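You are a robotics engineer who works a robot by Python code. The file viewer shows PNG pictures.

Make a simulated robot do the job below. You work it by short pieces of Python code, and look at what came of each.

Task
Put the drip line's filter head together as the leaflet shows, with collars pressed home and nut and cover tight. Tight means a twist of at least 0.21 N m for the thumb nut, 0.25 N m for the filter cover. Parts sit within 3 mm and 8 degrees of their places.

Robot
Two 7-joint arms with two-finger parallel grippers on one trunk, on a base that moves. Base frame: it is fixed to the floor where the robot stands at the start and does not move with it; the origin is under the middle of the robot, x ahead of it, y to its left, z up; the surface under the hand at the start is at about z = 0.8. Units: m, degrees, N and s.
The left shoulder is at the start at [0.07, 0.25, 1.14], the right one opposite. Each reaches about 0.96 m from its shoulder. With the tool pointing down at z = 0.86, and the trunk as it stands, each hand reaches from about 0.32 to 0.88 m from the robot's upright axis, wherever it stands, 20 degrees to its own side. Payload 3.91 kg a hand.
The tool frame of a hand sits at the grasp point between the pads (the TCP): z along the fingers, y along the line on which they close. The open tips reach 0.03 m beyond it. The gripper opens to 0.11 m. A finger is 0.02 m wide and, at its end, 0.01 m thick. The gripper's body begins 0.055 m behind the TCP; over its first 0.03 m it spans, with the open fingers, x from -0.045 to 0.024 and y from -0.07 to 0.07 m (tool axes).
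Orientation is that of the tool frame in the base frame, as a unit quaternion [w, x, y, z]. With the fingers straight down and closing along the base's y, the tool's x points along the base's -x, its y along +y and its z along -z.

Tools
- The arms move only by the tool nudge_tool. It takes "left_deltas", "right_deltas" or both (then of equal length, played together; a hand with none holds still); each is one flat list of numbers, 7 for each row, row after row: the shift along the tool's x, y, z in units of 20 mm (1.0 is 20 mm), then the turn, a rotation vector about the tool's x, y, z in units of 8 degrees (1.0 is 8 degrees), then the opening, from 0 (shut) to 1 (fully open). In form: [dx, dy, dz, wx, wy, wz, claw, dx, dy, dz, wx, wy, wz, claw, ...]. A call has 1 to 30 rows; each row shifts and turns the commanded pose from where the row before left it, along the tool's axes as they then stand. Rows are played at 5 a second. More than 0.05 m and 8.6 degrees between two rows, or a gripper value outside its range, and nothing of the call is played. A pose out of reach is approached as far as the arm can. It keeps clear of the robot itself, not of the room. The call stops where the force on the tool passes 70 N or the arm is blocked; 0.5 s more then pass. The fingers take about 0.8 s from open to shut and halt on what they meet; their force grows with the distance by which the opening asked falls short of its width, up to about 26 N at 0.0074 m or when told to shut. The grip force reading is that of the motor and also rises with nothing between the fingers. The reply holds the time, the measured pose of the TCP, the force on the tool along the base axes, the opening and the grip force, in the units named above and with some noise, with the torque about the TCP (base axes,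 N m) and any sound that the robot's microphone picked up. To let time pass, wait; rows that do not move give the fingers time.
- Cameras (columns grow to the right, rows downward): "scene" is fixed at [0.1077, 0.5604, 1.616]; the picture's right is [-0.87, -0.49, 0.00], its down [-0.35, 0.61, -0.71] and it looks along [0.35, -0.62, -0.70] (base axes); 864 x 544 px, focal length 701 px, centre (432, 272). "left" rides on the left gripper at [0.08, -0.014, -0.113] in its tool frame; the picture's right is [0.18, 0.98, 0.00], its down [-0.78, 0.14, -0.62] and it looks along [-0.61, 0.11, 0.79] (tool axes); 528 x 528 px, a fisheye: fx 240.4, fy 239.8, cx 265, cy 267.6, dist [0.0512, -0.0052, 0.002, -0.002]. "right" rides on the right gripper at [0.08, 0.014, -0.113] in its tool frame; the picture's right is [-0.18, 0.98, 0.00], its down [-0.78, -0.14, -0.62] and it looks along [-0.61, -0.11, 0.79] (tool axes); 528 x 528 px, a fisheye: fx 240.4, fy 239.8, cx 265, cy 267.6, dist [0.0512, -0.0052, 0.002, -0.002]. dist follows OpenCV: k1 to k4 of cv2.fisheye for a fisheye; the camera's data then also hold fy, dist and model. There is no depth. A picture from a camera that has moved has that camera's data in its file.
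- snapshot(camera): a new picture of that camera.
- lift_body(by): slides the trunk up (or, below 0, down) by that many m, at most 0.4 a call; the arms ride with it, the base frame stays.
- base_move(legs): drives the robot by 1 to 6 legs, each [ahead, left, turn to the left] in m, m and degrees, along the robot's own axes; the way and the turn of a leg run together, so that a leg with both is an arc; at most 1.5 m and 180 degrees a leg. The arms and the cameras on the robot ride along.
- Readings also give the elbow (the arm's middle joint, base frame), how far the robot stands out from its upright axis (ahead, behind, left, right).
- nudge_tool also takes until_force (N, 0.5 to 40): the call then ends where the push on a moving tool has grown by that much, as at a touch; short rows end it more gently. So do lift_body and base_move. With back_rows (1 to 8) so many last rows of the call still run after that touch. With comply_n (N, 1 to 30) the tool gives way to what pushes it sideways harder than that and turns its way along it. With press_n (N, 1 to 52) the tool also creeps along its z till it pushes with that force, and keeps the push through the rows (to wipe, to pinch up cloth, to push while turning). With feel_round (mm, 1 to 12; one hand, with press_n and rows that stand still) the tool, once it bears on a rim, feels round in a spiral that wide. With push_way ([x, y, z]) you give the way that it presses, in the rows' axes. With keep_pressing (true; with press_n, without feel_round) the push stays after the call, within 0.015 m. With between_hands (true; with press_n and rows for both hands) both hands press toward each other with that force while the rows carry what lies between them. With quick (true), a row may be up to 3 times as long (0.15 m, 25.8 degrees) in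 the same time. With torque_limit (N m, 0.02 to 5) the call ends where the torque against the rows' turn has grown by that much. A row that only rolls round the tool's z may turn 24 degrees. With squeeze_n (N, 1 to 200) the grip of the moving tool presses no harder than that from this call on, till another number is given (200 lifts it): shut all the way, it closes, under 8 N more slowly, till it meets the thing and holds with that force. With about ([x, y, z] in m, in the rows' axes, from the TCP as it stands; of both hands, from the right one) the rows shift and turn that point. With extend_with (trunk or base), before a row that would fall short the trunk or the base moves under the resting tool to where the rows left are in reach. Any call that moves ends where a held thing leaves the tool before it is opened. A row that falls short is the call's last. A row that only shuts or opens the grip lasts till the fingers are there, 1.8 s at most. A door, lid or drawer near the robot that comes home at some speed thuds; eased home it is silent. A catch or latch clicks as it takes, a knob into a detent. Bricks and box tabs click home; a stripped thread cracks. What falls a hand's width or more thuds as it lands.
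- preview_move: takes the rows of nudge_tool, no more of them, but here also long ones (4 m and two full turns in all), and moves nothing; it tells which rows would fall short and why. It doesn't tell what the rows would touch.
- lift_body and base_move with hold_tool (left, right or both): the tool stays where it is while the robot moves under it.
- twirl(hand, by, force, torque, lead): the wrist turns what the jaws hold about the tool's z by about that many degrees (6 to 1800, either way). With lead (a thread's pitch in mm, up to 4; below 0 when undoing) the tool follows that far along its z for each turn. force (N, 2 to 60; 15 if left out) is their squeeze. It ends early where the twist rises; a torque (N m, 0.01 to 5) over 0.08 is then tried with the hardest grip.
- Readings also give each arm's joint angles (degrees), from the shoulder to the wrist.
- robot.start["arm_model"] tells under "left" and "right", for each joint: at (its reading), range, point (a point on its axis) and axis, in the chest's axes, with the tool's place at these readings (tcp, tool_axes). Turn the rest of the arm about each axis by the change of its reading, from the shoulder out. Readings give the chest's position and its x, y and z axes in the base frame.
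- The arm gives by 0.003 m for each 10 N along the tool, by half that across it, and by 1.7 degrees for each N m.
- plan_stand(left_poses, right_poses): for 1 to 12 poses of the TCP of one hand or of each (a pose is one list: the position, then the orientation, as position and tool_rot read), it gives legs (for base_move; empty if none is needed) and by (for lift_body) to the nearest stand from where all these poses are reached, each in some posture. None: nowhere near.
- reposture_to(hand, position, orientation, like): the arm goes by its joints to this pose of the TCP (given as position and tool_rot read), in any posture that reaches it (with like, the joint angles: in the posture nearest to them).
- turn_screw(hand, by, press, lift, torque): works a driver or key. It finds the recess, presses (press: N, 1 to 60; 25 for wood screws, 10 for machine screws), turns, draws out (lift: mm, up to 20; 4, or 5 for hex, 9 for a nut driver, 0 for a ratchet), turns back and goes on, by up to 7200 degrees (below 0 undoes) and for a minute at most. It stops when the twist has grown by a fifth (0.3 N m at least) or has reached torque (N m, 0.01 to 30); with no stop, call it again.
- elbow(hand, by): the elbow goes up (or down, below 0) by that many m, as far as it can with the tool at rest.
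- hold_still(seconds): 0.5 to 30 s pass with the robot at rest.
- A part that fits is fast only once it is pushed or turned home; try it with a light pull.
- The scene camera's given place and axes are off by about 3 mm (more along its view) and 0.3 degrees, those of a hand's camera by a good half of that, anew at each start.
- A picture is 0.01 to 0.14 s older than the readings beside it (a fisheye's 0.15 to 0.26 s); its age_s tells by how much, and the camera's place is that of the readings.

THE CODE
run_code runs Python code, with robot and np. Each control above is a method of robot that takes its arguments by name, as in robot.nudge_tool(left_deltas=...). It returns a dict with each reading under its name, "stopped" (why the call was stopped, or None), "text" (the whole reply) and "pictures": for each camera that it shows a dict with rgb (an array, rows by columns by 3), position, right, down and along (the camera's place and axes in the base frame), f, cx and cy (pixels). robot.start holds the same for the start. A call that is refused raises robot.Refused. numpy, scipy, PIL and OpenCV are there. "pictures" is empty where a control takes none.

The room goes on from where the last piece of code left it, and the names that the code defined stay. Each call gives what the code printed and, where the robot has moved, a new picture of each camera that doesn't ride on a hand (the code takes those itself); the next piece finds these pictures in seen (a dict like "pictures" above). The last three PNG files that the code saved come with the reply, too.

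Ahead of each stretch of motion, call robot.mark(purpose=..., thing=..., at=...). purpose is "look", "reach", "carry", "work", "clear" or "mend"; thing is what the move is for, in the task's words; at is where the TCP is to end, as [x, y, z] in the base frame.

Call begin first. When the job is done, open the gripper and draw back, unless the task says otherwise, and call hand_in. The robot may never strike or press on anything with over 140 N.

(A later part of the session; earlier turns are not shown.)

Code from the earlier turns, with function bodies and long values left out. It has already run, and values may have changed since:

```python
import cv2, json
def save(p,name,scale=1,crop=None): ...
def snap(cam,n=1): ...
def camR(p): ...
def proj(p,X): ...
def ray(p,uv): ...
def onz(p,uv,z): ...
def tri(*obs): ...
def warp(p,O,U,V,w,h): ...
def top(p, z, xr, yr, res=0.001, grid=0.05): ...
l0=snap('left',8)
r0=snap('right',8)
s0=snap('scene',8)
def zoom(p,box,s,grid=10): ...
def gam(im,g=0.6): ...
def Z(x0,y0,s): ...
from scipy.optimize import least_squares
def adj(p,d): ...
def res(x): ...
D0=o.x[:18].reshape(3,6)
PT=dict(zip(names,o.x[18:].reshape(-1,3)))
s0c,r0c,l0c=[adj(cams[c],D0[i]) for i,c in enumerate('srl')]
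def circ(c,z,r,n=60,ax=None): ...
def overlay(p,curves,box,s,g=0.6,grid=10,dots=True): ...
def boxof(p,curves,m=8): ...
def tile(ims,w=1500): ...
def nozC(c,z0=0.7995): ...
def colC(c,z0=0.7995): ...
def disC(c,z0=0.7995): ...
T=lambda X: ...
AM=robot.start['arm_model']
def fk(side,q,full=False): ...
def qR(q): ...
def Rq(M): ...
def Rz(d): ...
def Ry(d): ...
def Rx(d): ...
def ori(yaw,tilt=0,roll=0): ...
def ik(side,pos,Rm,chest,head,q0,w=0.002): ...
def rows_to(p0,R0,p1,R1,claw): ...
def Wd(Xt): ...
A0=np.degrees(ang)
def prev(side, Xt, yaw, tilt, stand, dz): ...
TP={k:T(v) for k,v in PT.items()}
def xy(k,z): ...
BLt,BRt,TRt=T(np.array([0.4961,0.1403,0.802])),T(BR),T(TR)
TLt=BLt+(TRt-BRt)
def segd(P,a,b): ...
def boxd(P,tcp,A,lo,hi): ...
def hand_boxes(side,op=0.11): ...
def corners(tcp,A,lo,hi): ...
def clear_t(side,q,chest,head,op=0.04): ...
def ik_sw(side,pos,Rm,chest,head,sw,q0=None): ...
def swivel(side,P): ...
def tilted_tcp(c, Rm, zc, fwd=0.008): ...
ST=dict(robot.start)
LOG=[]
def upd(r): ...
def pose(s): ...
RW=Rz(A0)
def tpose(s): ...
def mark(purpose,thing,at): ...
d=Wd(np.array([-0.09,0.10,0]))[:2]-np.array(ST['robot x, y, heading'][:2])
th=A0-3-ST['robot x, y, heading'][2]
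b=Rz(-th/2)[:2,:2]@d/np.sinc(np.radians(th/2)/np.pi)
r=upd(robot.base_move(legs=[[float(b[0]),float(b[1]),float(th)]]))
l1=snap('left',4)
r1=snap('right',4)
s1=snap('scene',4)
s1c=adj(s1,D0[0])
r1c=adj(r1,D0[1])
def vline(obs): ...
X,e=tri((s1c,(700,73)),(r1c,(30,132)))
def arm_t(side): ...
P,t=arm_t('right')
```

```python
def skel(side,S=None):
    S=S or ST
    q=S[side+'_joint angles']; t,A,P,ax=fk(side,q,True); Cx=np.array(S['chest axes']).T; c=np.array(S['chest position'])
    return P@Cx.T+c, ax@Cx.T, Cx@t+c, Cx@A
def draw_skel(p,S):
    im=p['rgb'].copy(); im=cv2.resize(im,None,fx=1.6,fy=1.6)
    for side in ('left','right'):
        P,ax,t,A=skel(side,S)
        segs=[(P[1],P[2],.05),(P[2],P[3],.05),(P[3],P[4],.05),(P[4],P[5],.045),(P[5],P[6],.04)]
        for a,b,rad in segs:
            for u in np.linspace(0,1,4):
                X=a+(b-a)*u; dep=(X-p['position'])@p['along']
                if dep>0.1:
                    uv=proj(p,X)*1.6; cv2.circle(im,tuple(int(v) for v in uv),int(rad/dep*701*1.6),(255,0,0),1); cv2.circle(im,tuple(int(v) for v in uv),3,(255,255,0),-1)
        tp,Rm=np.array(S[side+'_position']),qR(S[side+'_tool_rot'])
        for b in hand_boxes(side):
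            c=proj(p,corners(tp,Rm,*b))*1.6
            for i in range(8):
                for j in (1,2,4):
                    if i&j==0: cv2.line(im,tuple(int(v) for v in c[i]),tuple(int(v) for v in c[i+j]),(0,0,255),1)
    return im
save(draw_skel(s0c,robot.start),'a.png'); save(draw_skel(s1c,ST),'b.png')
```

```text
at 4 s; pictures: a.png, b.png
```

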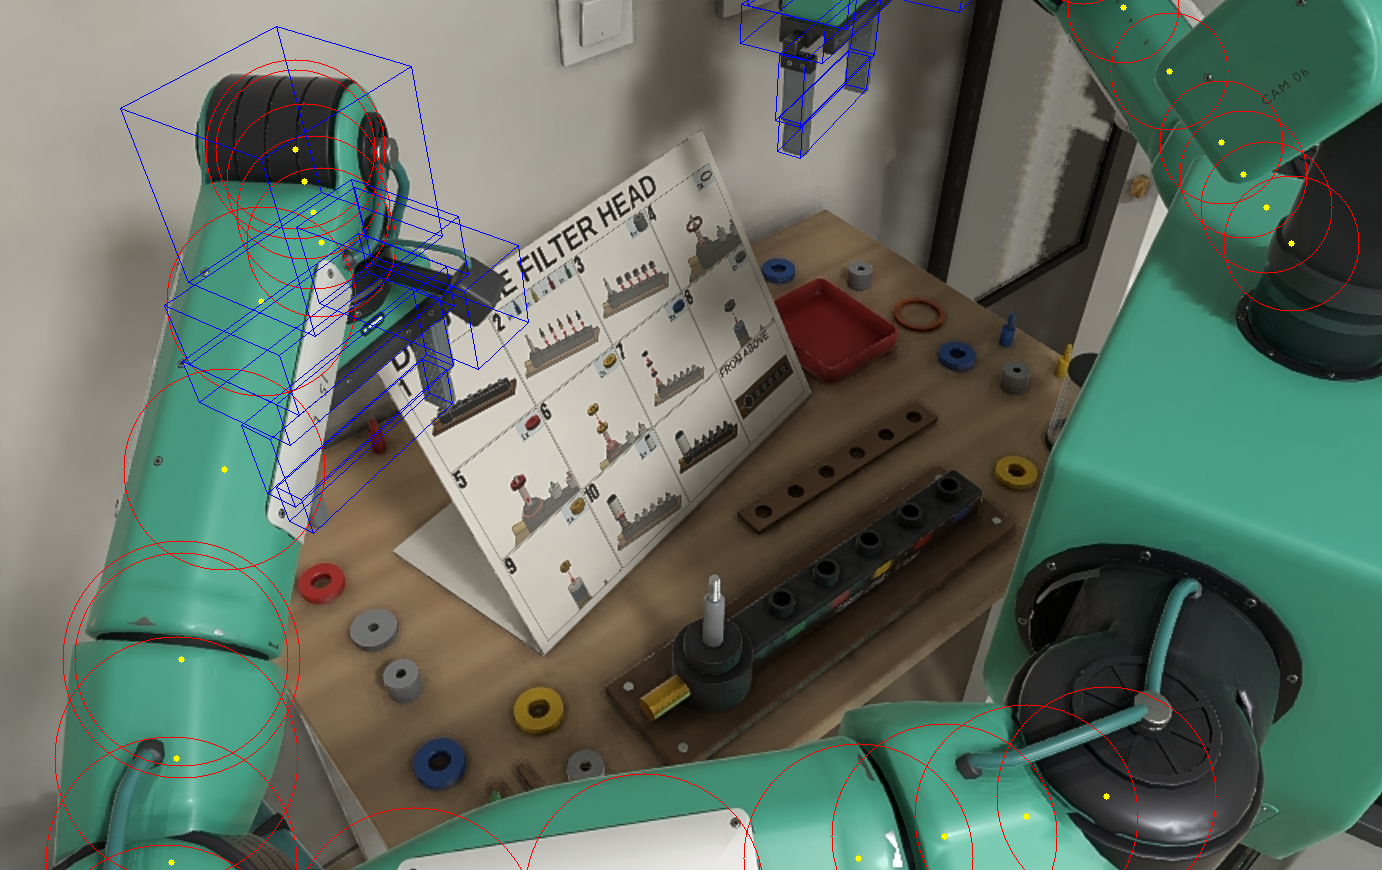

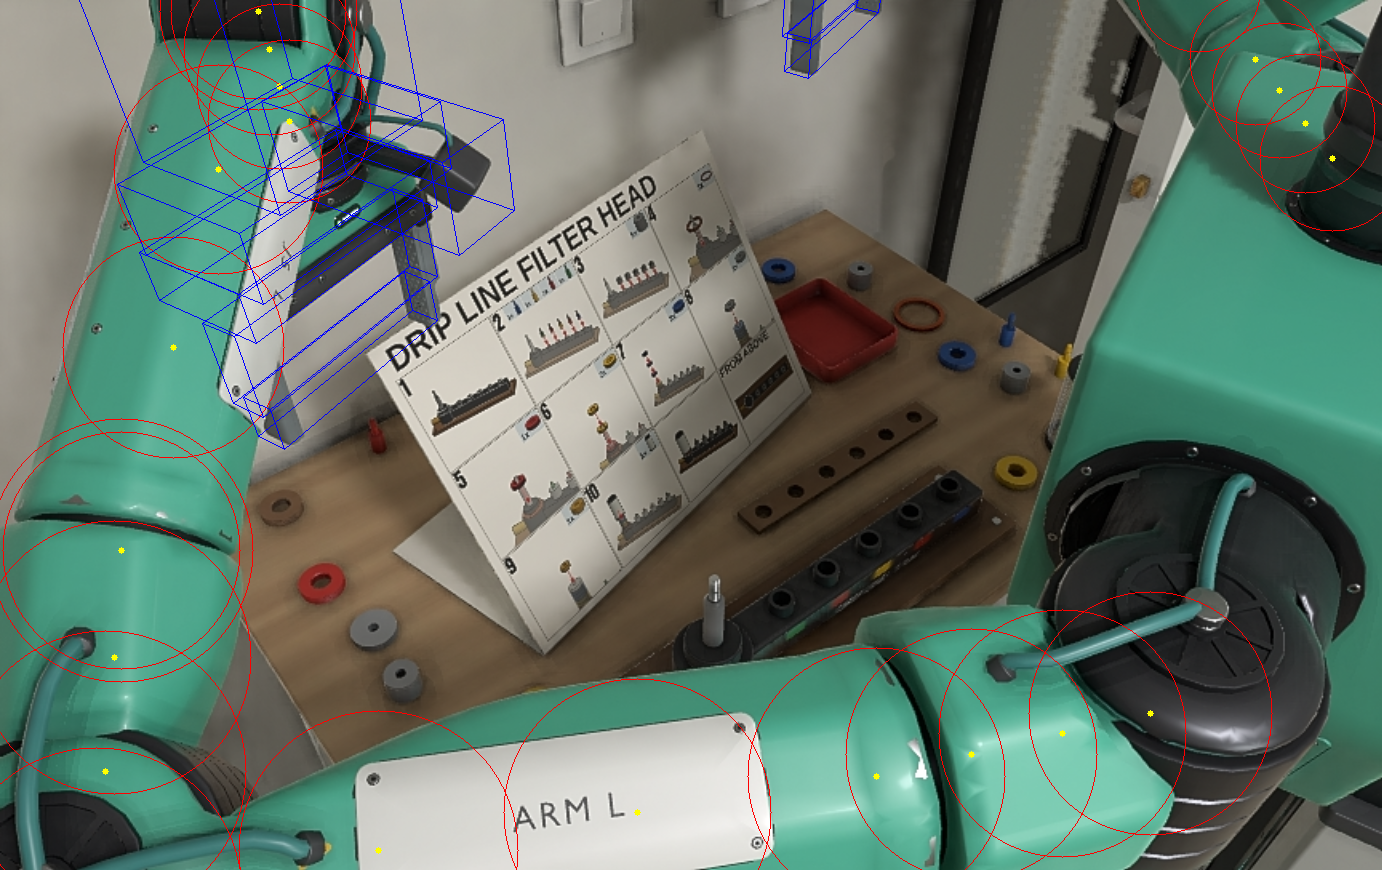

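```python
import time
MP={s:(np.array(AM[s]['point']),np.array(AM[s]['axis'])/np.linalg.norm(np.array(AM[s]['axis']),axis=1,keepdims=True),np.array(AM[s]['at']),np.array(AM[s]['tcp']),np.array(AM[s]['tool_axes']).T,np.array(AM[s]['range'])) for s in ('left','right')}
I3=np.eye(3)
def rod(a,t):
    K=np.array([[0,-a[2],a[1]],[a[2],0,-a[0]],[-a[1],a[0],0]]); return I3+np.sin(t)*K+(1-np.cos(t))*(K@K)
def fk(side,q,full=False):
    pt,axs,at,tcp,TA,rg=MP[side]; Rm=I3; t=np.zeros(3); P=np.empty((7,3)); Ax=np.empty((7,3)); dq=np.radians(np.asarray(q)-at)
    for i in range(7):
        p=Rm@pt[i]+t; a=Rm@axs[i]; P[i]=p; Ax[i]=a; Ri=rod(a,dq[i]); Rm=Ri@Rm; t=Ri@(t-p)+p
    return (Rm@tcp+t,Rm@TA,P,Ax) if full else (Rm@tcp+t,Rm@TA)
def rv(M):
    w=np.array([M[2,1]-M[1,2],M[0,2]-M[2,0],M[1,0]-M[0,1]])/2; s=np.linalg.norm(w); c=(np.trace(M)-1)/2
    return w*(np.arctan2(s,c)/s) if s>1e-9 else w
def jac(t,P,Ax): return np.vstack([np.cross(Ax,t-P).T,Ax.T])
def dls(side,q,pc,Rc,it=30):
    rg=MP[side][5]; q=np.array(q,float)
    for _ in range(it):
        t,A,P,Ax=fk(side,q,True); e=np.r_[pc-t,0.2*rv(Rc@A.T)]
        if np.linalg.norm(e)<2e-4: break
        J=jac(t,P,Ax); J[3:]*=0.2; n=np.linalg.norm(e); e=e*min(1,0.05/n)
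        for _ in range(3):
            dq=J.T@np.linalg.solve(J@J.T+1e-5*np.eye(6),e); qn=q+np.degrees(dq)
            bad=((qn<rg[:,0])|(qn>rg[:,1]))&(np.abs(J).sum(0)>0)&((q<=rg[:,0]+1e-6)|(q>=rg[:,1]-1e-6))
            if not bad.any(): break
            J[:,bad]=0
        q=np.clip(qn,rg[:,0],rg[:,1])
    t,A=fk(side,q); return q,np.linalg.norm(np.r_[pc-t,0.2*rv(Rc@A.T)])
def selfmotion(side,q,pc,Rc,step=6):
    rg=MP[side][5]; out=[q]
    for sg in (1,-1):
        qq=q.copy(); nprev=None; L=[]
        for _ in range(45):
            t,A,P,Ax=fk(side,qq,True); n=np.linalg.svd(jac(t,P,Ax))[2][-1]
            if nprev is None:
                n=n*sg*np.sign(swivel(side,fk(side,qq+n,True)[2])-swivel(side,P))
            elif n@nprev<0: n=-n
            nprev=n; qn=qq+n*step
            if (qn<rg[:,0]).any() or (qn>rg[:,1]).any(): break
            qq,e=dls(side,qn,pc,Rc,4); L.append(qq)
        out=out+L if sg==1 else L[::-1]+out
    return out
DOOR=[(np.array([0.361,-1.3,0]),np.array([0.405,-0.412,2.1])),(np.array([0.30,-0.63,0.99]),np.array([0.475,-0.468,1.04])),(np.array([0.37,-0.42,0.982]),np.array([0.394,-0.402,1.012]))]
def pbox(X,lo,hi): return np.linalg.norm(np.maximum(np.maximum(lo-X,X-hi),0),axis=-1)
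LU=BRt-BLt; LV=TLt-BLt
LM=np.array([LU,LV]); LG=np.linalg.inv(LM@LM.T)
def pleaf(X):
    uv=np.clip((X-BLt)@LM.T@LG,0,1); return np.linalg.norm(X-BLt-uv@LM,axis=-1)
def boxpts(lo,hi,d=0.02):
    g=[np.linspace(lo[i],hi[i],max(2,int(np.ceil((hi[i]-lo[i])/d))+1)) for i in range(3)]
    return np.stack(np.meshgrid(*g),-1).reshape(-1,3)
def hand_pts(side,op):
    cy=-0.014 if side=='left' else 0.014
    B=[((-0.045,-0.07,-0.085),(0.024,0.07,-0.055)),((-0.04,-0.065,-0.115),(0.03,0.065,-0.085)),((-0.035,-0.035,-0.15),(0.035,0.035,-0.115)),((0.0,cy-0.022,-0.148),(0.105,cy+0.022,-0.102))]
    for sg in (1,-1):
        B+=[((-0.011,min(sg*op/2,sg*(op/2+0.015)),-0.055),(0.011,max(sg*op/2,sg*(op/2+0.015)),0.005)),((-0.01,min(sg*op/2,sg*(op/2+0.01)),0.005),(0.01,max(sg*op/2,sg*(op/2+0.01)),0.03))]
    return np.vstack([boxpts(*b) for b in B])
HPc={}
def HP(side,op):
    k=(side,round(op,3))
    if k not in HPc: HPc[k]=hand_pts(side,op)
    return HPc[k]
uL=np.linspace(0,1,10)[:,None]
def arm_sph(P):
    C=np.vstack([P[1]+uL*(P[2]-P[1]),P[2]+uL*(P[3]-P[2]),P[3][None],P[3]+uL*(P[4]-P[3]),P[4]+uL*(P[5]-P[4]),P[5][None]])
    r=np.r_[np.full(10,.06),np.full(10,.052),.062,np.full(10,.052),np.full(10,.047),.055]
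    return C,r
def envd(X):
    return dict(door=np.min([pbox(X,*b) for b in DOOR],0),leaf=pleaf(X),wall=0.762-X[:,0])
def clear_arm(P):
    C,r=arm_sph(P); return {k:float((v-r).min()) for k,v in envd(C).items()}
def clear_hand(side,t,A,op):
    return {k:float(v.min()) for k,v in envd(HP(side,op)@A.T+t).items()}
def scan(side,pos,Rm,stand,dz,op=0.05,q0=None):
    ch=np.array([stand[0],stand[1],1.14+dz]); Rb=Rz(stand[2]); pc=Rb.T@(np.array(pos)-ch); Rc=Rb.T@Rm
    best=None
    for seed in ([q0] if q0 is not None else [])+[[110,40,-80,90,-60,90,-100],[60,40,-60,110,-80,90,-100],[120,20,-120,100,-20,60,-30],[90,60,-80,120,-60,90,-120]]:
        q,e=dls(side,seed,pc,Rc,60)
        if e<1e-3: best=q;break
    if best is None: return None
    out=[]
    for q in selfmotion(side,best,pc,Rc,10):
        P=fk(side,q,True)[2]; c=clear_arm(P@Rb.T+ch); out.append((swivel(side,P),min(c.values()),q))
    return out
def summ(out,m=0.025):
    if out is None: return 'none'
    sw=np.array([o[0] for o in out]); c=np.array([o[1] for o in out]); ok=sw[c>m]
    return 'sw[%d,%d] ok%s max %.3f'%(sw.min(),sw.max(),'[%d,%d]'%(ok.min(),ok.max()) if len(ok) else '[]',c.max())
jobsR=[('nR2',.855,0,0),('nY',.855,0,0),('nB',.855,0,0),('cR1',.835,0,0),('bR1',.831,0,0),('ring',.83,0,0),('cR2',.835,0,0),('bR2',.831,0,10),('cR3',.835,0,25),('cover',.9,0,0),('s5',.9,0,0),('s3',.9,0,0),('tip',.89,0,0),('tip',1.06,0,0)]
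t0=time.time()
for stand,dz in (((-0.09,0.10,-3),0.07),((-0.09,0.12,20),0.07),((-0.08,0.2,-10),0.07),((-0.07,0.28,-20),0.07)):
    print(stand,dz)
    for k,z,yaw,tl in jobsR: print('  ',k,summ(scan('right',xy(k,z),ori(yaw,tl),stand,dz)))
print(time.time()-t0)
```

```text
(-0.09, 0.1, -3) 0.07
   nR2 sw[-45,24] ok[-45,24] max 0.038
   nY sw[-43,32] ok[] max 0.020
   nB sw[-49,36] ok[] max 0.009
   cR1 sw[-51,37] ok[-51,15] max 0.064
   bR1 sw[-61,40] ok[-61,-30] max 0.070
   ring sw[-56,43] ok[-56,-50] max 0.041
   cR2 sw[-46,51] ok[-46,51] max 0.031
   bR2 sw[-53,52] ok[-53,52] max 0.043
   cR3 sw[-68,53] ok[-68,53] max 0.034
   cover sw[-33,25] ok[-33,25] max 0.114
   s5 sw[-33,48] ok[-33,48] max 0.090
   s3 sw[-33,61] ok[-33,61] max 0.216
   tip sw[-44,59] ok[-44,59] max 0.192
   tip sw[-27,81] ok[-27,81] max 0.274
(-0.09, 0.12, 20) 0.07
   nR2 sw[-31,89] ok[-31,89] max 0.038
   nY sw[-40,84] ok[] max 0.020
   nB sw[-2,75] ok[] max 0.016
   cR1 sw[4,89] ok[4,89] max 0.068
   bR1 sw[18,83] ok[73,83] max 0.084
   ring sw[-47,26] ok[-47,-47] max 0.037
   cR2 sw[-42,33] ok[] max 0.022
   bR2 sw[-50,42] ok[-50,42] max 0.043
   cR3 sw[-68,39] ok[-68,39] max 0.034
   cover sw[-34,87] ok[-34,87] max 0.114
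   s5 none
   s3 sw[-33,37] ok[-33,37] max 0.134
   tip sw[-38,62] ok[-38,62] max 0.192
   tip sw[-24,77] ok[-24,77] max 0.274
(-0.08, 0.2, -10) 0.07
   nR2 sw[-33,30] ok[-33,30] max 0.038
   nY sw[-31,34] ok[] max 0.020
   nB sw[-31,38] ok[] max 0.018
   cR1 sw[-43,38] ok[-43,38] max 0.068
   bR1 sw[-46,41] ok[-46,41] max 0.075
   ring sw[-29,49] ok[-29,49] max 0.046
   cR2 none
   bR2 none
   cR3 sw[-37,50] ok[-37,50] max 0.034
   cover sw[-33,24] ok[-33,24] max 0.114
   s5 sw[-34,38] ok[-34,38] max 0.195
   s3 sw[-37,51] ok[-37,51] max 0.183
   tip sw[-37,68] ok[-37,68] max 0.192
   tip sw[-21,90] ok[-21,90] max 0.274
(-0.07, 0.28, -20) 0.07
   nR2 sw[0,36] ok[0,36] max 0.038
   nY none
   nB none
   cR1 sw[-19,40] ok[-19,40] max 0.068
   bR1 sw[-13,37] ok[-13,37] max 0.083
   ring none
   cR2 none
   bR2 none
   cR3 none
   cover sw[-36,30] ok[-36,30] max 0.114
   s5 sw[-37,44] ok[-37,44] max 0.254
   s3 sw[-37,49] ok[-37,49] max 0.233
   tip sw[-37,68] ok[-37,68] max 0.192
   tip sw[-22,92] ok[-22,92] max 0.274
1.629425048828125
at 4 s; pictures: none, as the robot has not moved
```

```python
def gp(k,z,yaw,tl):
    Rm=ori(yaw,tl); return tilted_tcp(TP[k],Rm,z,0.01*np.cos(np.radians(tl))),Rm
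jobsR=[('nR2',.825,-20,0),('nY',.825,-45,10),('nY',.825,-60,15),('nB',.825,-45,15),('nB',.825,-60,15),('cR1',.805,-20,0),('bR1',.801,-20,0),('ring',.8,-20,0),('ring',.8,-30,10),('cR2',.805,-20,15),('bR2',.801,-10,18),('cR3',.805,0,25),('cover',.87,0,0),('cover',.98,0,0),('s5',.87,0,0),('s3',.87,0,0),('tip',.86,0,0),('tip',1.03,0,0)]
jobsL=[('nG',.825,0,0),('nG',.89,0,0),('nut',.801,0,0),('nut',.87,0,0),('cL1',.805,0,0),('yL',.801,0,0),('rL',.801,0,0),('plate',.801,0,0),('nR1',.822,-30,45),('nR1',.822,-35,50),('s2',.866,-35,47),('s2',.866,0,47),('s4',.866,-35,47),('s1',.866,0,0),('tip',.87,0,0),('tip',.97,0,0)]
for stand,dz in (((-0.08,0.18,-5),0.07),((-0.07,0.2,-8),0.07),((-0.06,0.18,-3),0.07)):
    print(stand,dz)
    for side,jobs in (('right',jobsR),('left',jobsL)):
      for k,z,yaw,tl in jobs:
        p,Rm=gp(k,z,yaw,tl); o=scan(side,p,Rm,stand,dz); ch=clear_hand(side,p,Rm,0.03 if k[0]=='n' else 0.055)
        print('  ',side[0],k,z,yaw,tl,summ(o),'hand %.3f'%min(ch.values()), '' if o is None else o[len(o)//2][2].round())
```

```text
94. -108.   80. -128.]
   l nR1 0.822 -30 45 sw[-29,50] ok[-29,46] max 0.032 hand 0.014 [  85.   34. -119.   76. -125.   19. -130.]
   l nR1 0.822 -35 50 sw[-16,36] ok[-16,36] max 0.046 hand 0.013 [  82.   36. -115.   76. -129.   13. -134.]
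   l s2 0.866 -35 47 sw[18,61] ok[18,61] max 0.285 hand 0.149 [ 103.   -7. -137.  133. -160.   76.  -42.]
   l s2 0.866 0 47 sw[-2,39] ok[-2,39] max 0.247 hand 0.165 [  89.  -10. -123.  123. -137.  103.  -34.]
   l s4 0.866 -35 47 sw[-1,42] ok[-1,42] max 0.254 hand 0.170 [  90.   -9. -122.  119. -153.   79.  -61.]
   l s1 0.866 0 0 sw[-34,73] ok[-34,73] max 0.210 hand 0.144 [  98.   11. -119.  119.  -96.   62.  -68.]
   l tip 0.87 0 0 sw[-37,60] ok[-37,60] max 0.197 hand 0.131 [  87.   28. -109.  127. -105.   76.  -74.]
   l tip 0.97 0 0 sw[-25,72] ok[-25,72] max 0.244 hand 0.179 [ 114.   24. -117.  131.  -83.   64.  -76.]
(-0.07, 0.2, -8) 0.07
   r nR2 0.825 -20 0 sw[-49,24] ok[-49,24] max 0.038 hand 0.026 [  40.   78.  -59.  109. -105.   76. -137.]
   r nY 0.825 -45 10 sw[-67,28] ok[-67,28] max 0.049 hand 0.022 [  38.   72.  -54.  108. -118.   77. -109.]
   r nY 0.825 -60 15 sw[-60,30] ok[-60,30] max 0.069 hand 0.044 [  45.   72.  -64.  110. -123.   79.  -88.]
   r nB 0.825 -45 15 sw[-61,34] ok[-61,34] max 0.062 hand 0.018 [  53.   65.  -69.  100. -121.   76. -106.]
   r nB 0.825 -60 15 sw[-61,36] ok[-61,36] max 0.072 hand 0.029 [  55.   63.  -70.   99. -122.   80.  -91.]
   r cR1 0.805 -20 0 sw[-55,32] ok[-55,32] max 0.068 hand 0.051 [  49.   65.  -66.  102. -109.   80. -133.]
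   r bR1 0.801 -20 0 sw[-66,41] ok[-66,41] max 0.093 hand 0.085 [  58.   56.  -73.   91. -108.   80. -135.]
   r ring 0.8 -20 0 sw[-69,44] ok[-69,44] max 0.088 hand 0.104 [  61.   47.  -71.   72. -108.   82. -145.]
   r ring 0.8 -30 10 sw[-65,45] ok[-65,45] max 0.093 hand 0.101 [  60.   51.  -73.   81. -115.   75. -127.]
   r cR2 0.805 -20 15 sw[-69,46] ok[-69,46] max 0.114 hand 0.096 [  67.   41.  -78.   66. -114.   68. -141.]
   r bR2 0.801 -10 18 sw[-65,52] ok[-65,52] max 0.077 hand 0.036 [  71.   28.  -84.   50. -109.   61. -153.]
   r cR3 0.805 0 25 sw[-47,51] ok[-47,51] max 0.030 hand 0.023 [  77.   24.  -98.   51. -102.   49. -155.]
   r cover 0.87 0 0 sw[-37,21] ok[-37,21] max 0.114 hand 0.081 [  54.   80.  -72.  123. -104.   79. -145.]
   r cover 0.98 0 0 sw[-26,10] ok[-26,10] max 0.114 hand 0.087 [  78.   83.  -79.  126.  -92.   90. -145.]
   r s5 0.87 0 0 sw[-32,36] ok[-32,36] max 0.180 hand 0.190 [  77.   55.  -98.  130. -108.   81. -110.]
   r s3 0.87 0 0 sw[-36,50] ok[-36,50] max 0.173 hand 0.168 [  85.   36. -107.  128. -105.   77.  -93.]
   r tip 0.86 0 0 sw[-37,68] ok[-37,68] max 0.192 hand 0.127 [  93.    4. -114.  114.  -97.   68.  -77.]
   r tip 1.03 0 0 sw[-20,89] ok[-20,89] max 0.274 hand 0.207 [ 130.    1. -117.  117.  -59.   54.  -92.]
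   l nG 0.825 0 0 sw[-39,30] ok[-39,30] max 0.166 hand 0.105 [  52.   66.  -82.  136. -120.   83. -101.]
   l nG 0.89 0 0 sw[-30,29] ok[-30,29] max 0.191 hand 0.133 [  71.   68.  -91.  141. -109.   84.  -98.]
   l nut 0.801 0 0 sw[-49,27] ok[-49,27] max 0.207 hand 0.146 [  33.   69.  -71.  141. -130.   83. -100.]
   l nut 0.87 0 0 none hand 0.175 
   l cL1 0.805 0 0 sw[-46,34] ok[-46,34] max 0.154 hand 0.105 [  58.   53.  -93.  135. -123.   84.  -89.]
   l yL 0.801 0 0 sw[-48,36] ok[-48,36] max 0.086 hand 0.034 [  61.   51.  -90.  124. -118.   82.  -98.]
   l rL 0.801 0 0 sw[-69,43] ok[-69,43] max 0.051 hand 0.055 [  61.   45.  -73.   83. -110.   83. -136.]
   l plate 0.801 0 0 sw[-57,42] ok[] max 0.018 hand 0.019 [  64.   51.  -83.   99. -108.   79. -124.]
   l nR1 0.822 -30 45 sw[-39,46] ok[-39,46] max 0.032 hand 0.014 [  78.   40. -105.   81. -132.   28. -132.]
   l nR1 0.822 -35 50 sw[-26,32] ok[-26,32] max 0.046 hand 0.013 [  75.   42. -103.   81. -134.   21. -136.]
   l s2 0.866 -35 47 sw[9,53] ok[9,53] max 0.256 hand 0.149 [  97.   -4. -133.  133. -159.   82.  -47.]
   l s2 0.866 0 47 sw[4,40] ok[4,40] max 0.248 hand 0.165 [  94.  -15. -125.  122. -130.   99.  -26.]
   l s4 0.866 -35 47 sw[-7,43] ok[-7,43] max 0.257 hand 0.170 [  91.  -11. -123.  118. -151.   81.  -58.]
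   l s1 0.866 0 0 sw[-34,73] ok[-34,73] max 0.210 hand 0.144 [  98.   11. -119.  120.  -96.   62.  -64.]
   l tip 0.87 0 0 sw[-32,61] ok[-32,61] max 0.197 hand 0.131 [  92.   26. -115.  129. -103.   70.  -67.]
   l tip 0.97 0 0 sw[-25,72] ok[-25,72] max 0.244 hand 0.179 [ 114.   24. -117.  132.  -84.   63.  -71.]
(-0.06, 0.18, -3) 0.07
   r nR2 0.825 -20 0 sw[-45,19] ok[-45,19] max 0.038 hand 0.026 [  30.   86.  -55.  115. -104.   69. -132.]
   r nY 0.825 -45 10 sw[-57,23] ok[-57,23] max 0.049 hand 0.022 [  34.   81.  -57.  115. -116.   71. -102.]
   r nY 0.825 -60 15 sw[-58,22] ok[-58,22] max 0.069 hand 0.044 [  29.   79.  -51.  117. -124.   77.  -83.]
   r nB 0.825 -45 15 sw[-62,30] ok[-62,30] max 0.062 hand 0.018 [  45.   72.  -62.  107. -122.   75. -101.]
   r nB 0.825 -60 15 sw[-57,32] ok[-57,32] max 0.072 hand 0.029 [  47.   70.  -64.  106. -122.   80.  -86.]
   r cR1 0.805 -20 0 sw[-50,29] ok[-50,29] max 0.068 hand 0.051 [  46.   73.  -68.  109. -108.   75. -128.]
   r bR1 0.801 -20 0 sw[-57,33] ok[-57,9] max 0.082 hand 0.085 [  50.   63.  -66.   98. -109.   80. -130.]
   r ring 0.8 -20 0 sw[-68,42] ok[-68,-30] max 0.082 hand 0.104 [  59.   55.  -71.   81. -106.   80. -139.]
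   r ring 0.8 -30 10 sw[-64,37] ok[-64,-20] max 0.087 hand 0.101 [  53.   58.  -66.   89. -117.   76. -123.]
   r cR2 0.805 -20 15 sw[-69,45] ok[-69,45] max 0.108 hand 0.096 [  61.   49.  -72.   75. -117.   70. -136.]
   r bR2 0.801 -10 18 sw[-66,46] ok[-66,46] max 0.077 hand 0.036 [  67.   38.  -78.   62. -115.   64. -146.]
   r cR3 0.805 0 25 sw[-55,46] ok[-55,46] max 0.030 hand 0.023 [  70.   34.  -85.   62. -115.   55. -148.]
   r cover 0.87 0 0 sw[-33,13] ok[-33,13] max 0.114 hand 0.081 [  39.   88.  -60.  129. -105.   75. -140.]
   r cover 0.98 0 0 sw[0,65] ok[0,65] max 0.114 hand 0.087 [  42.   92.  -45.  132.  -91.   87. -142.]
   r s5 0.87 0 0 sw[-34,35] ok[-34,35] max 0.157 hand 0.190 [  70.   59.  -92.  135. -111.   84. -105.]
   r s3 0.87 0 0 sw[-34,49] ok[-34,49] max 0.167 hand 0.168 [  85.   38. -108.  132. -107.   77.  -86.]
   r tip 0.86 0 0 sw[-36,69] ok[-36,69] max 0.192 hand 0.127 [  93.    5. -114.  116.  -98.   67.  -71.]
   r tip 1.03 0 0 sw[-20,92] ok[-20,92] max 0.274 hand 0.207 [ 130.    2. -117.  119.  -59.   53.  -86.]
   l nG 0.825 0 0 sw[-43,31] ok[-43,31] max 0.166 hand 0.105 [  52.   63.  -81.  135. -119.   84. -105.]
   l nG 0.89 0 0 sw[-28,31] ok[-28,31] max 0.191 hand 0.133 [  72.   65.  -91.  139. -108.   84. -102.]
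   l nut 0.801 0 0 sw[-47,32] ok[-47,32] max 0.207 hand 0.146 [  40.   67.  -78.  140. -128.   83. -104.]
   l nut 0.87 0 0 none hand 0.175 
   l cL1 0.805 0 0 sw[-43,34] ok[-43,34] max 0.154 hand 0.105 [  59.   51.  -93.  134. -123.   84.  -93.]
   l yL 0.801 0 0 sw[-45,43] ok[-45,43] max 0.086 hand 0.034 [  67.   48.  -96.  123. -116.   79.  -99.]
   l rL 0.801 0 0 sw[-72,44] ok[-72,44] max 0.051 hand 0.055 [  62.   40.  -73.   81. -111.   84. -139.]
   l plate 0.801 0 0 sw[-60,43] ok[] max 0.018 hand 0.019 [  64.   47.  -83.   97. -109.   80. -127.]
   l nR1 0.822 -30 45 sw[-36,48] ok[-36,48] max 0.032 hand 0.014 [  82.   34. -112.   79. -128.   24. -132.]
   l nR1 0.822 -35 50 sw[-23,33] ok[-23,33] max 0.046 hand 0.013 [  79.   36. -109.   79. -131.   17. -136.]
   l s2 0.866 -35 47 sw[15,51] ok[15,51] max 0.249 hand 0.149 [ 101.   -9. -135.  133. -160.   79.  -44.]
   l s2 0.866 0 47 sw[-2,32] ok[-2,32] max 0.208 hand 0.165 [  89.  -14. -123.  123. -136.  104.  -32.]
   l s4 0.866 -35 47 sw[-1,35] ok[-1,35] max 0.217 hand 0.170 [  91.  -13. -123.  119. -153.   80.  -60.]
   l s1 0.866 0 0 sw[-35,77] ok[-35,77] max 0.210 hand 0.144 [  99.    8. -119.  120.  -96.   62.  -66.]
   l tip 0.87 0 0 sw[-33,61] ok[-33,61] max 0.197 hand 0.131 [  92.   23. -114.  129. -103.   70.  -70.]
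   l tip 0.97 0 0 sw[-26,79] ok[-26,79] max 0.244 hand 0.179 [ 119.   19. -122.  132.  -81.   57.  -74.]
at 4 s; pictures: none, as the robot has not moved
```

```python
STAND=np.array([-0.082,0.19]); HEAD=-8
P,_,_,_=skel('right'); Pt=P@RW; b0=T(np.r_[ST['robot x, y, heading'][:2],0]); h0=ST['robot x, y, heading'][2]
print([round(clear_arm(Pt+s*np.r_[STAND-b0[:2],0])['door'],3) for s in np.linspace(0,1,6)])
th=A0+HEAD-h0
print([round(clear_arm((Pt-b0)@Rz(s*th).T+np.r_[STAND,0])['door'],3) for s in np.linspace(0,1,10)])
d=Rz(-h0)@Wd(np.r_[STAND-b0[:2],0]); print(d,th)
r=upd(robot.base_move(legs=[[float(d[0]),float(d[1]),0.0],[0.0,0.0,float(th)]])); print(r['text'])
print(tpose('left'),tpose('right'),T(np.r_[ST['robot x, y, heading'][:2],0]),ST['robot x, y, heading'][2]-A0)
l2=snap('left',4); r2=snap('right',4)
save(l2,'l.png',2); save(r2,'r.png',2)
```

```text
[0.006, 0.031, 0.047, 0.073, 0.105, 0.141]
[0.141, 0.113, 0.087, 0.063, 0.047, 0.044, 0.054, 0.074, 0.1, 0.115]
[-0.0078  0.2054  0.    ] -28.67041279448575
time_s: 6.8
left_position: [0.5674, 0.1432, 1.2019]
left_tool_rot: [-0.001, 0.253, 0.968, 0.001]
left_wrist_force: [1.0, -0.3, 0.3]
left_ft_torque: [-0.03, 0.0, 0.0]
left_gripper_width: 0.1098
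left_finger_force: 0.1
left_joint angles: [92.5, 44.7, -64.7, 106.5, -80.0, 115.3, -115.6]
left_elbow: [0.5646, 0.4821, 1.2325]
right_position: [0.2586, -0.2185, 1.2421]
right_tool_rot: [-0.001, 0.252, 0.968, 0.0]
right_wrist_force: [0.6, 0.4, 0.0]
right_ft_torque: [0.02, 0.03, -0.02]
right_gripper_width: 0.1101
right_finger_force: 0.2
right_joint angles: [101.0, 51.8, -65.0, 118.7, -66.1, 115.2, -106.1]
right_elbow: [0.0054, -0.4357, 1.2691]
trunk travel left (down, up): [-0.645, 0.295]
robot x, y, heading: [-0.0039, 0.2041, -29.4]
stands out: [0.586, 0.29, 0.602, 0.632]
chest position: [-0.0038, 0.2027, 1.2106]
chest axes: [[0.8729, -0.4879, -0.0037], [0.4879, 0.8729, -0.0005], [0.0035, -0.0014, 1.0]]
stops so far: 1
(array([0.4774, 0.3384, 1.2019]), array([[-0.99  ,  0.1413, -0.0022],
       [ 0.1413,  0.99  ,  0.0018],
       [ 0.0024,  0.0014, -1.    ]])) (array([ 0.3201, -0.1104,  1.2421]), array([[-0.9902,  0.1394, -0.002 ],
       [ 0.1394,  0.9902, -0.0002],
       [ 0.0019, -0.0005, -1.    ]])) [-0.0773  0.1889  0.    ] -8.22958720551425
at 7 s; pictures: scene, l.png, r.png
```

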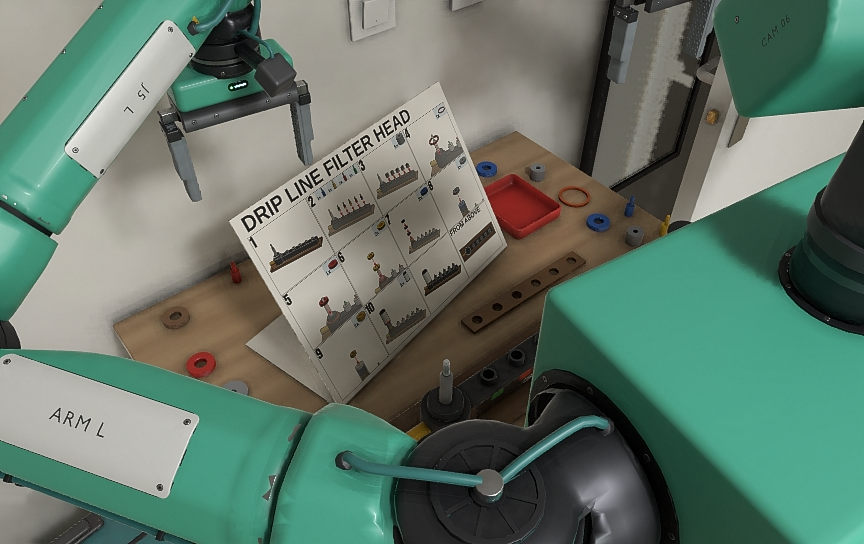

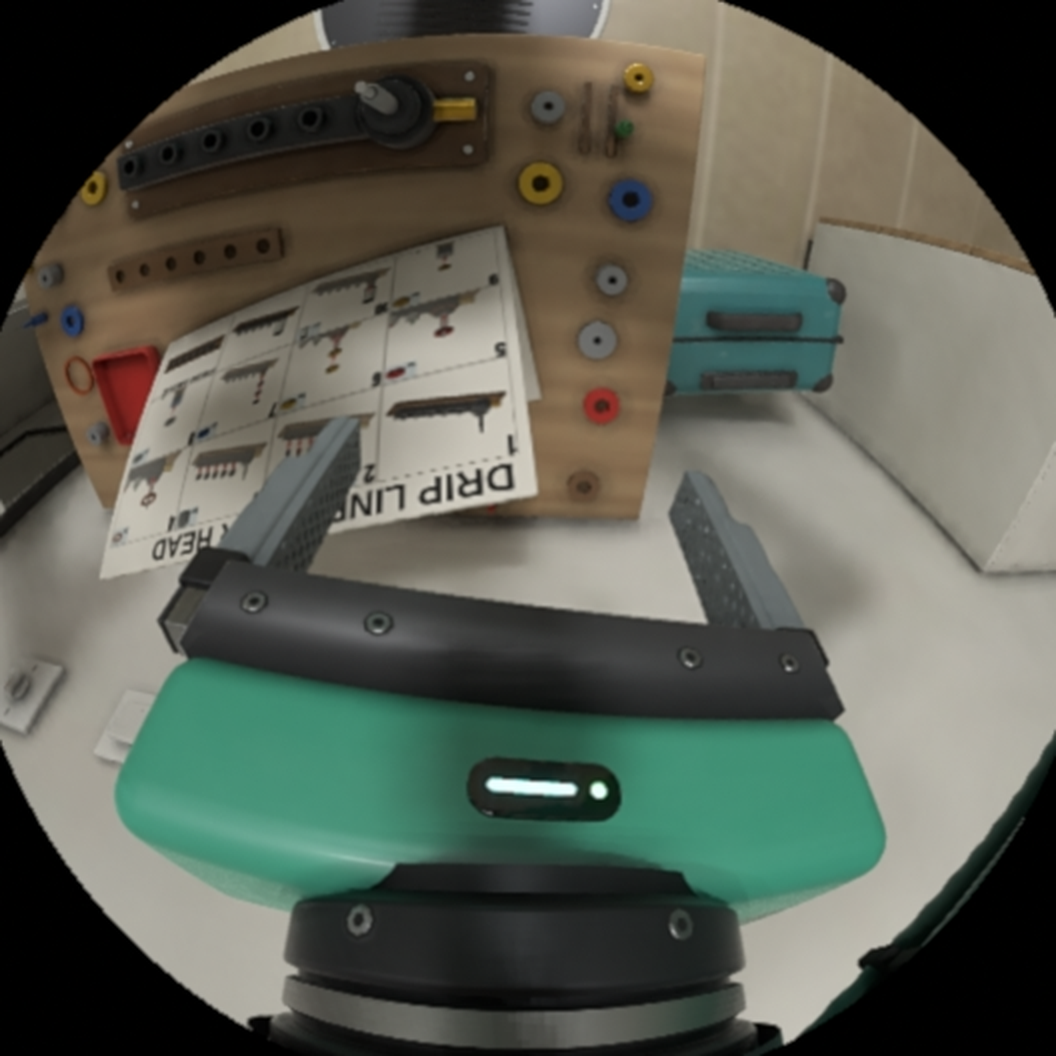

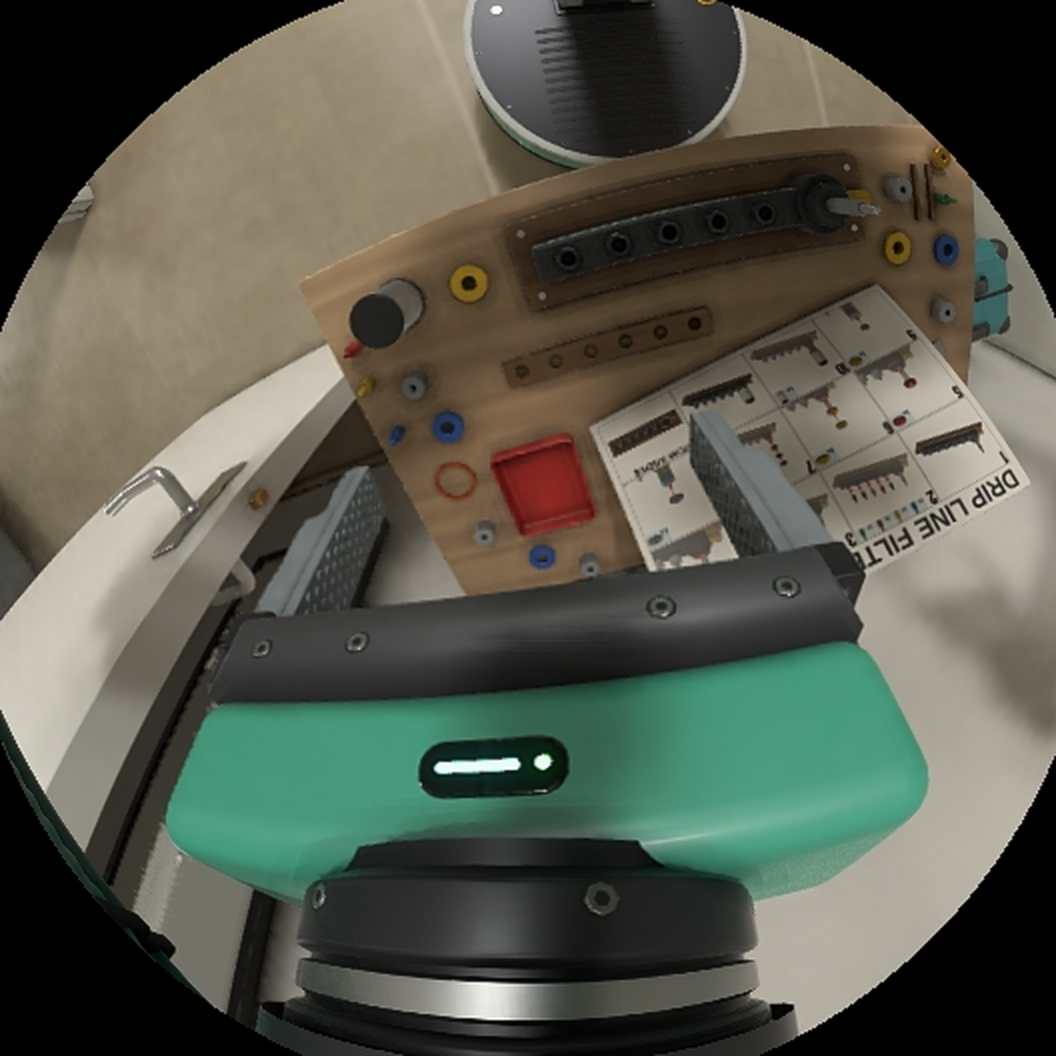

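```python
from scipy.ndimage import map_coordinates, gaussian_filter
def totab(p,cam):
    q=dict(p); q['cam']=cam
    for k in ('position','right','down','along'): q[k]=RW.T@np.array(p[k])
    return q
def mount(p,tp,Rm): return Rm.T@(np.array(p['position'])-tp), Rm.T@camR(p).T
for side,ps in (('left',(l0,l1,l2)),('right',(r0,r1,r2))):
    for p,S in zip(ps,(robot.start,LOG[1],LOG[2])):
        a,b=mount(p,np.array(S[side+'_position']),qR(S[side+'_tool_rot'])); print(side,a,b[:,2],b[:,0])
def prep(p):
    if 'F' not in p:
        f=(p['rgb'].astype(np.float32)+6)**0.6
        p['F']=np.stack([gaussian_filter(f[...,i],0.5) for i in range(3)])
    return p['F']
def edge_search(p,uv,n,w=2.5,chan=None,pol=0):
    F=prep(p); s=np.arange(-w-0.5,w+0.51,0.125); pts=uv[:,None,:]+s[None,:,None]*n[:,None,:]
    V=np.stack([map_coordinates(F[i],[pts[...,1],pts[...,0]],order=3,prefilter=True,mode='nearest') for i in range(3)],-1) if False else np.stack([cv2.remap(F[i],pts[...,0].astype(np.float32),pts[...,1].astype(np.float32),cv2.INTER_CUBIC) for i in range(3)],-1)
    G=V[:,8:]-V[:,:-8]; sc=s[4:-4]
    if chan is not None: g=G@np.array(chan,float); g=np.abs(g) if pol==0 else np.maximum(pol*g,0)
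    elif pol: g=np.maximum(pol*G.sum(-1),0)/1.73
    else: g=np.linalg.norm(G,axis=-1)
    i=np.argmax(g*np.exp(-0.5*(sc/(1.3*w))**2),1); gm=g[np.arange(len(g)),i]
    win=np.abs(sc[None]-sc[i][:,None])<=1.0; wg=np.maximum(g-0.6*gm[:,None],0)*win
    off=(wg*sc).sum(1)/np.maximum(wg.sum(1),1e-9); ok=(i>0)&(i<len(sc)-1)
    return off,gm*ok
def circ_samples(c,r,a0=0,a1=360,n=48):
    t=np.radians(np.linspace(a0,a1,n,endpoint=(a1-a0)<360)); u=np.stack([np.cos(t),np.sin(t),0*t],-1); return np.array(c)+r*u,np.stack([-np.sin(t),np.cos(t),0*t],-1),u
def normals(p,X,Tn,Out):
    uv=proj(p,X); t=proj(p,X+1e-4*Tn)-uv; t/=np.linalg.norm(t,axis=1,keepdims=True); n=np.stack([t[:,1],-t[:,0]],1)
    o=proj(p,X+1e-4*Out)-uv; n*=np.sign((n*o).sum(1))[:,None]; return uv,n
def fit_model(p,model,x0,sig,ws=(3,2,1.5),chan=None,pol=0,mask=None,ret=False):
    # model(x)->(X,tangent,outward)
    x=np.array(x0,float); sig=np.array(sig,float)
    for w in ws:
        X,Tn,Out=model(x); uv,n=normals(p,X,Tn,Out); off,g=edge_search(p,uv,n,w,chan,pol)
        if mask is not None: g=g*mask(uv,X)
        obs=uv+off[:,None]*n; gg=g[g>0]
        if len(gg)<5: return None
        wt=np.clip(g/np.percentile(gg,60),0,1)
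        f=lambda y:np.r_[((proj(p,model(y)[0])-obs)*n).sum(1)*wt/0.25,(y-x0)/sig]
        o=least_squares(f,x,loss='cauchy',x_scale=sig,diff_step=None); x=o.x
    rs=o.fun[:len(obs)][wt>0.5]*0.25
    return dict(x=x,rms=float(np.sqrt(np.mean(np.minimum(rs**2,1)))),n=int((wt>0.5).sum()),obs=obs[wt>0.3],g=float(np.median(gg)))
def fit_circ(p,c,r,ws=(3,2,1.5),pol=0,chan=None,a0=0,a1=360,sr=0.0006,mask=None):
    z=c[2]; return fit_model(p,lambda x:circ_samples([x[0],x[1],z],x[2],a0,a1),[c[0],c[1],r],[0.005,0.005,sr],ws,chan,pol,mask)
IM={'s0':totab(s0,'scene'),'l0':totab(l0,'left'),'r0':totab(r0,'right'),'l1':totab(l1,'left'),'r1':totab(r1,'right'),'l2':totab(l2,'left'),'r2':totab(r2,'right')}
HE={'scene':D0[0].copy(),'right':D0[1].copy(),'left':D0[2].copy()}
def cal(p): 
    prep(p); return adj(p,HE[p['cam']])
TP={k:T(v) for k,v in PT.items()}
FEAT={**{'s%d'%i:(0.007,1) for i in range(1,6)},'scrA':(0.004,-1),'scrB':(0.004,-1),'scrC':(0.004,-1),'h1':(0.0075,1),'h6':(0.0075,1)}
for k in ('yR','bR1','bR2','yL','bL','rL'): FEAT[k]=(0.008,0)
for k in ('cR1','cR2','cR3','cL1','cL2','plate','nut'): FEAT[k]=(0.0038,1)
ims=[]
for name,p in IM.items():
    pc=cal(p); row=[]
    for k,(r_,pol) in FEAT.items():
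        uv=proj(pc,TP[k]); 
        if not(12<uv[0]<p['rgb'].shape[1]-12 and 12<uv[1]<p['rgb'].shape[0]-12): row.append(np.zeros((66,66,3),np.uint8)); continue
        im=overlay(pc,[circ(TP[k],TP[k][2],r_,16)],(int(uv[0])-11,int(uv[1])-11,int(uv[0])+11,int(uv[1])+11),3,grid=0); row.append(im)
    ims.append(np.hstack(row))
print(list(FEAT)); save(np.vstack(ims),'a.png')
```

```text
left [ 0.0801 -0.0157 -0.1139] [-0.6063  0.1102  0.7876] [ 0.1781  0.984  -0.0005]
left [ 0.0806 -0.0163 -0.1138] [-0.606   0.1101  0.7878] [0.179  0.9838 0.0003]
left [ 0.0803 -0.0152 -0.1126] [-0.6063  0.1091  0.7878] [0.1804 0.9836 0.0027]
right [ 0.0809  0.0148 -0.1139] [-0.607  -0.11    0.7871] [-0.1781  0.984   0.0001]
right [ 0.0799  0.0128 -0.1143] [-0.6043 -0.1086  0.7894] [-0.1792  0.9838 -0.0018]
right [ 0.079   0.0151 -0.1127] [-0.6051 -0.1099  0.7885] [-0.1797  0.9837 -0.0008]
['s1', 's2', 's3', 's4', 's5', 'scrA', 'scrB', 'scrC', 'h1', 'h6', 'yR', 'bR1', 'bR2', 'yL', 'bL', 'rL', 'cR1', 'cR2', 'cR3', 'cL1', 'cL2', 'plate', 'nut']
at 7 s; pictures: a.png
```

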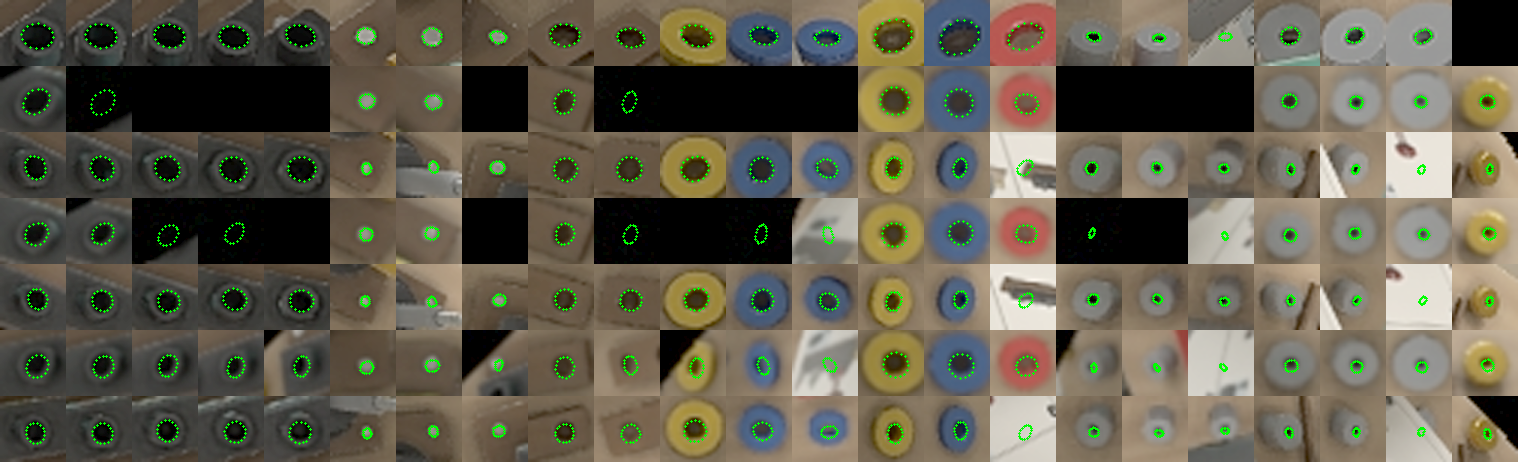

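```python
vis={'s0':'s1 s2 s3 s4 s5 scrA scrB scrC h1 h6 yR bR1 bR2 yL bL rL cR1 cR2 cL2 plate',
'l0':'s1 scrA scrB h1 yL bL rL cL1 cL2 plate nut',
'r0':'s1 s2 s3 s4 s5 scrA scrC h1 h6 yR bR1 bR2 yL bL cR1 cR2 cR3 cL1 cL2 nut',
'l1':'s1 s2 scrA scrB h1 yL bL rL cL1 cL2 plate nut',
'r1':'s1 s2 s3 s4 s5 scrA scrC h1 h6 yR bR1 bR2 yL bL cR1 cR2 cR3 cL1 cL2 nut',
'l2':'s1 s2 s3 s4 s5 scrA scrB scrC h1 h6 bR1 yL bL rL cR1 cR2 cL1 cL2 plate nut',
'r2':'s1 s2 s3 s4 s5 scrB scrC h1 h6 yR bR1 bR2 yL bL cR1 cR2 cR3 cL1 cL2 nut'}
OBS={}
def measure(name,k,pc=None,**kw):
    pc=pc or cal(IM[name]); r_,pol=FEAT[k]
    if k in ('yR','bR1','bR2','yL','bL','rL'):
        z=TP[k][2]
        def m(x):
            a=circ_samples([x[0],x[1],z],x[2],n=32); return a
        f=fit_model(pc,m,[TP[k][0],TP[k][1],r_],[.005,.005,.0004],ws=(2,1.5),pol=1)
    else: f=fit_circ(pc,TP[k],r_,ws=kw.get('ws',(2,1.5)),pol=pol)
    if f is None: return None
    OBS[(name,k)]=(proj(pc,[f['x'][0],f['x'][1],TP[k][2]]),0.15 if k[0]=='s' or k[0]=='c' else 0.3)
    return f
for name in vis:
    for k in vis[name].split(): f=measure(name,k)
GROUPS=[['s1','s2','s3','s4','s5'],['scrA','scrB','scrC'],['yR','bR1','bR2','yL','bL','rL'],['cR1','cR2','cR3','cL1','cL2'],['h1','h6']]
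def BA(sp=0.0005,sr=0.1,verbose=True,apply=True):
    ks=sorted({k for _,k in OBS}); ns=sorted({n for n,_ in OBS}); cs=['scene','right','left']
    by={n:[k for (m,k) in OBS if m==n] for n in ns}
    UV={n:np.array([OBS[(n,k)][0] for k in by[n]]) for n in ns}; SG={n:np.array([OBS[(n,k)][1] for k in by[n]])[:,None] for n in ns}; IX={n:[ks.index(k) for k in by[n]] for n in ns}
    G=[[ks.index(k) for k in g if k in ks] for g in GROUPS]; X00=np.array([TP[k] for k in ks])
    base={n:{k:v for k,v in IM[n].items() if k not in('rgb','F')} for n in ns}
    def f(x,det=False):
        he=x[:18].reshape(3,6); pn=x[18:18+6*len(ns)].reshape(-1,6); X=x[18+6*len(ns):].reshape(-1,3); r=[]; D={}
        for i,n in enumerate(ns):
            pc=adj(base[n],he[cs.index(base[n]['cam'])]+pn[i]); e=(proj(pc,X[IX[n]])-UV[n]); D[n]=e; r.append((e/SG[n]).ravel())
            s=1e-3 if base[n]['cam']=='scene' else 1
            r.append(pn[i,:3]/(sp*s)); r.append(pn[i,3:]/np.radians(sr*s))
        for i,s in enumerate((1,0.55,0.55)): r+=[he[i,:3]/(0.0025*s),he[i,3:]/(np.radians(0.25)*s)]
        for g in G:
            if g: r.append((X[g,2]-X[g,2].mean())/0.00005)
        S_=X[[ks.index('s%d'%i) for i in range(1,6)]]; r.append(((S_[2:]-2*S_[1:-1]+S_[:-2])[:,:2]/0.00003).ravel())
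        r.append(((X-X00)/0.01).ravel())
        return D if det else np.concatenate(r)
    x0=np.r_[np.concatenate([HE[c] for c in cs]),np.zeros(6*len(ns)),X00.ravel()]
    o=least_squares(f,x0,loss='soft_l1',x_scale=1e-3,max_nfev=25); x=o.x
    D=f(x,True); pn=x[18:18+6*len(ns)].reshape(-1,6)
    if verbose:
        print('cost',o.cost)
        for i,n in enumerate(ns): print(n,'med res %.2f'%np.median(np.linalg.norm(D[n],axis=1)),(pn[i,:3]*1000).round(2),np.degrees(pn[i,3:]).round(2))
        for i,c in enumerate(cs): print(c,(x[6*i:6*i+3]*1000).round(2),np.degrees(x[6*i+3:6*i+6]).round(3))
    if apply:
        for i,c in enumerate(cs): HE[c]=x[6*i:6*i+6].copy()
        for k,Xk in zip(ks,x[18+6*len(ns):].reshape(-1,3)): TP[k]=Xk
        for i,n in enumerate(ns): PN[n]=pn[i].copy()
    return o.cost
PN={}
BA(0.00001,0.002,apply=False); BA()
for k in FEAT: print(k,TP[k])
```

```text
cost 77.85028204070932
l0 med res 0.27 [-0. -0. -0.] [-0.  0.  0.]
l1 med res 0.09 [0. 0. 0.] [ 0. -0. -0.]
l2 med res 0.17 [ 0. -0.  0.] [ 0. -0. -0.]
r0 med res 0.17 [-0.  0.  0.] [0. 0. 0.]
r1 med res 0.31 [ 0. -0. -0.] [-0. -0. -0.]
r2 med res 0.20 [-0.  0.  0.] [0. 0. 0.]
s0 med res 0.09 [-0.  0.  0.] [-0.  0.  0.]
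scene [-4.74  2.32  2.26] [-0.105  0.119  0.187]
right [1.13 2.01 0.38] [-0.054 -0.023 -0.081]
left [0.81 0.53 0.26] [ 0.147 -0.261 -0.423]
cost 32.33013815646822
l0 med res 0.10 [ 0.07 -0.08 -0.17] [-0.03  0.01  0.03]
l1 med res 0.07 [ 0.17 -0.07  0.09] [-0.01 -0.02 -0.04]
l2 med res 0.09 [-0.05  0.17  0.19] [ 0.06 -0.03 -0.06]
r0 med res 0.08 [-0.14 -0.26  0.29] [-0.02  0.04 -0.03]
r1 med res 0.08 [ 0.65 -0.01 -0.15] [-0.05 -0.01  0.02]
r2 med res 0.11 [-0.36  0.61 -0.17] [ 0.05 -0.01  0.02]
s0 med res 0.07 [-0.  0.  0.] [-0.  0.  0.]
scene [-3.76  2.97  2.98] [-0.19   0.085  0.214]
right [-0.18  2.66 -0.46] [-0.044  0.031  0.02 ]
left [1.02 0.13 0.88] [ 0.024 -0.09  -0.204]
s1 [0.3006 0.1422 0.8575]
s2 [0.3006 0.0902 0.8575]
s3 [0.3006 0.0382 0.8575]
s4 [ 0.3006 -0.0139  0.8575]
s5 [ 0.3006 -0.0659  0.8575]
scrA [0.3366 0.2771 0.8129]
scrB [0.2642 0.2773 0.8129]
scrC [ 0.2646 -0.1029  0.8129]
h1 [0.4157 0.0571 0.8063]
h6 [ 0.4158 -0.1531  0.8063]
yR [ 0.2977 -0.174   0.808 ]
bR1 [ 0.4548 -0.2652  0.808 ]
bR2 [ 0.698  -0.2179  0.808 ]
yL [0.3687 0.3455 0.808 ]
bL [0.378  0.4326 0.808 ]
rL [0.6029 0.4254 0.808 ]
cR1 [ 0.387  -0.279   0.8222]
cR2 [ 0.6222 -0.2801  0.8222]
cR3 [ 0.7295 -0.1522  0.8222]
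cL1 [0.295  0.3493 0.8222]
cL2 [0.4598 0.4195 0.8222]
plate [0.5271 0.4126 0.8078]
nut [0.2558 0.4302 0.8135]
at 7 s; pictures: none, as the robot has not moved
```

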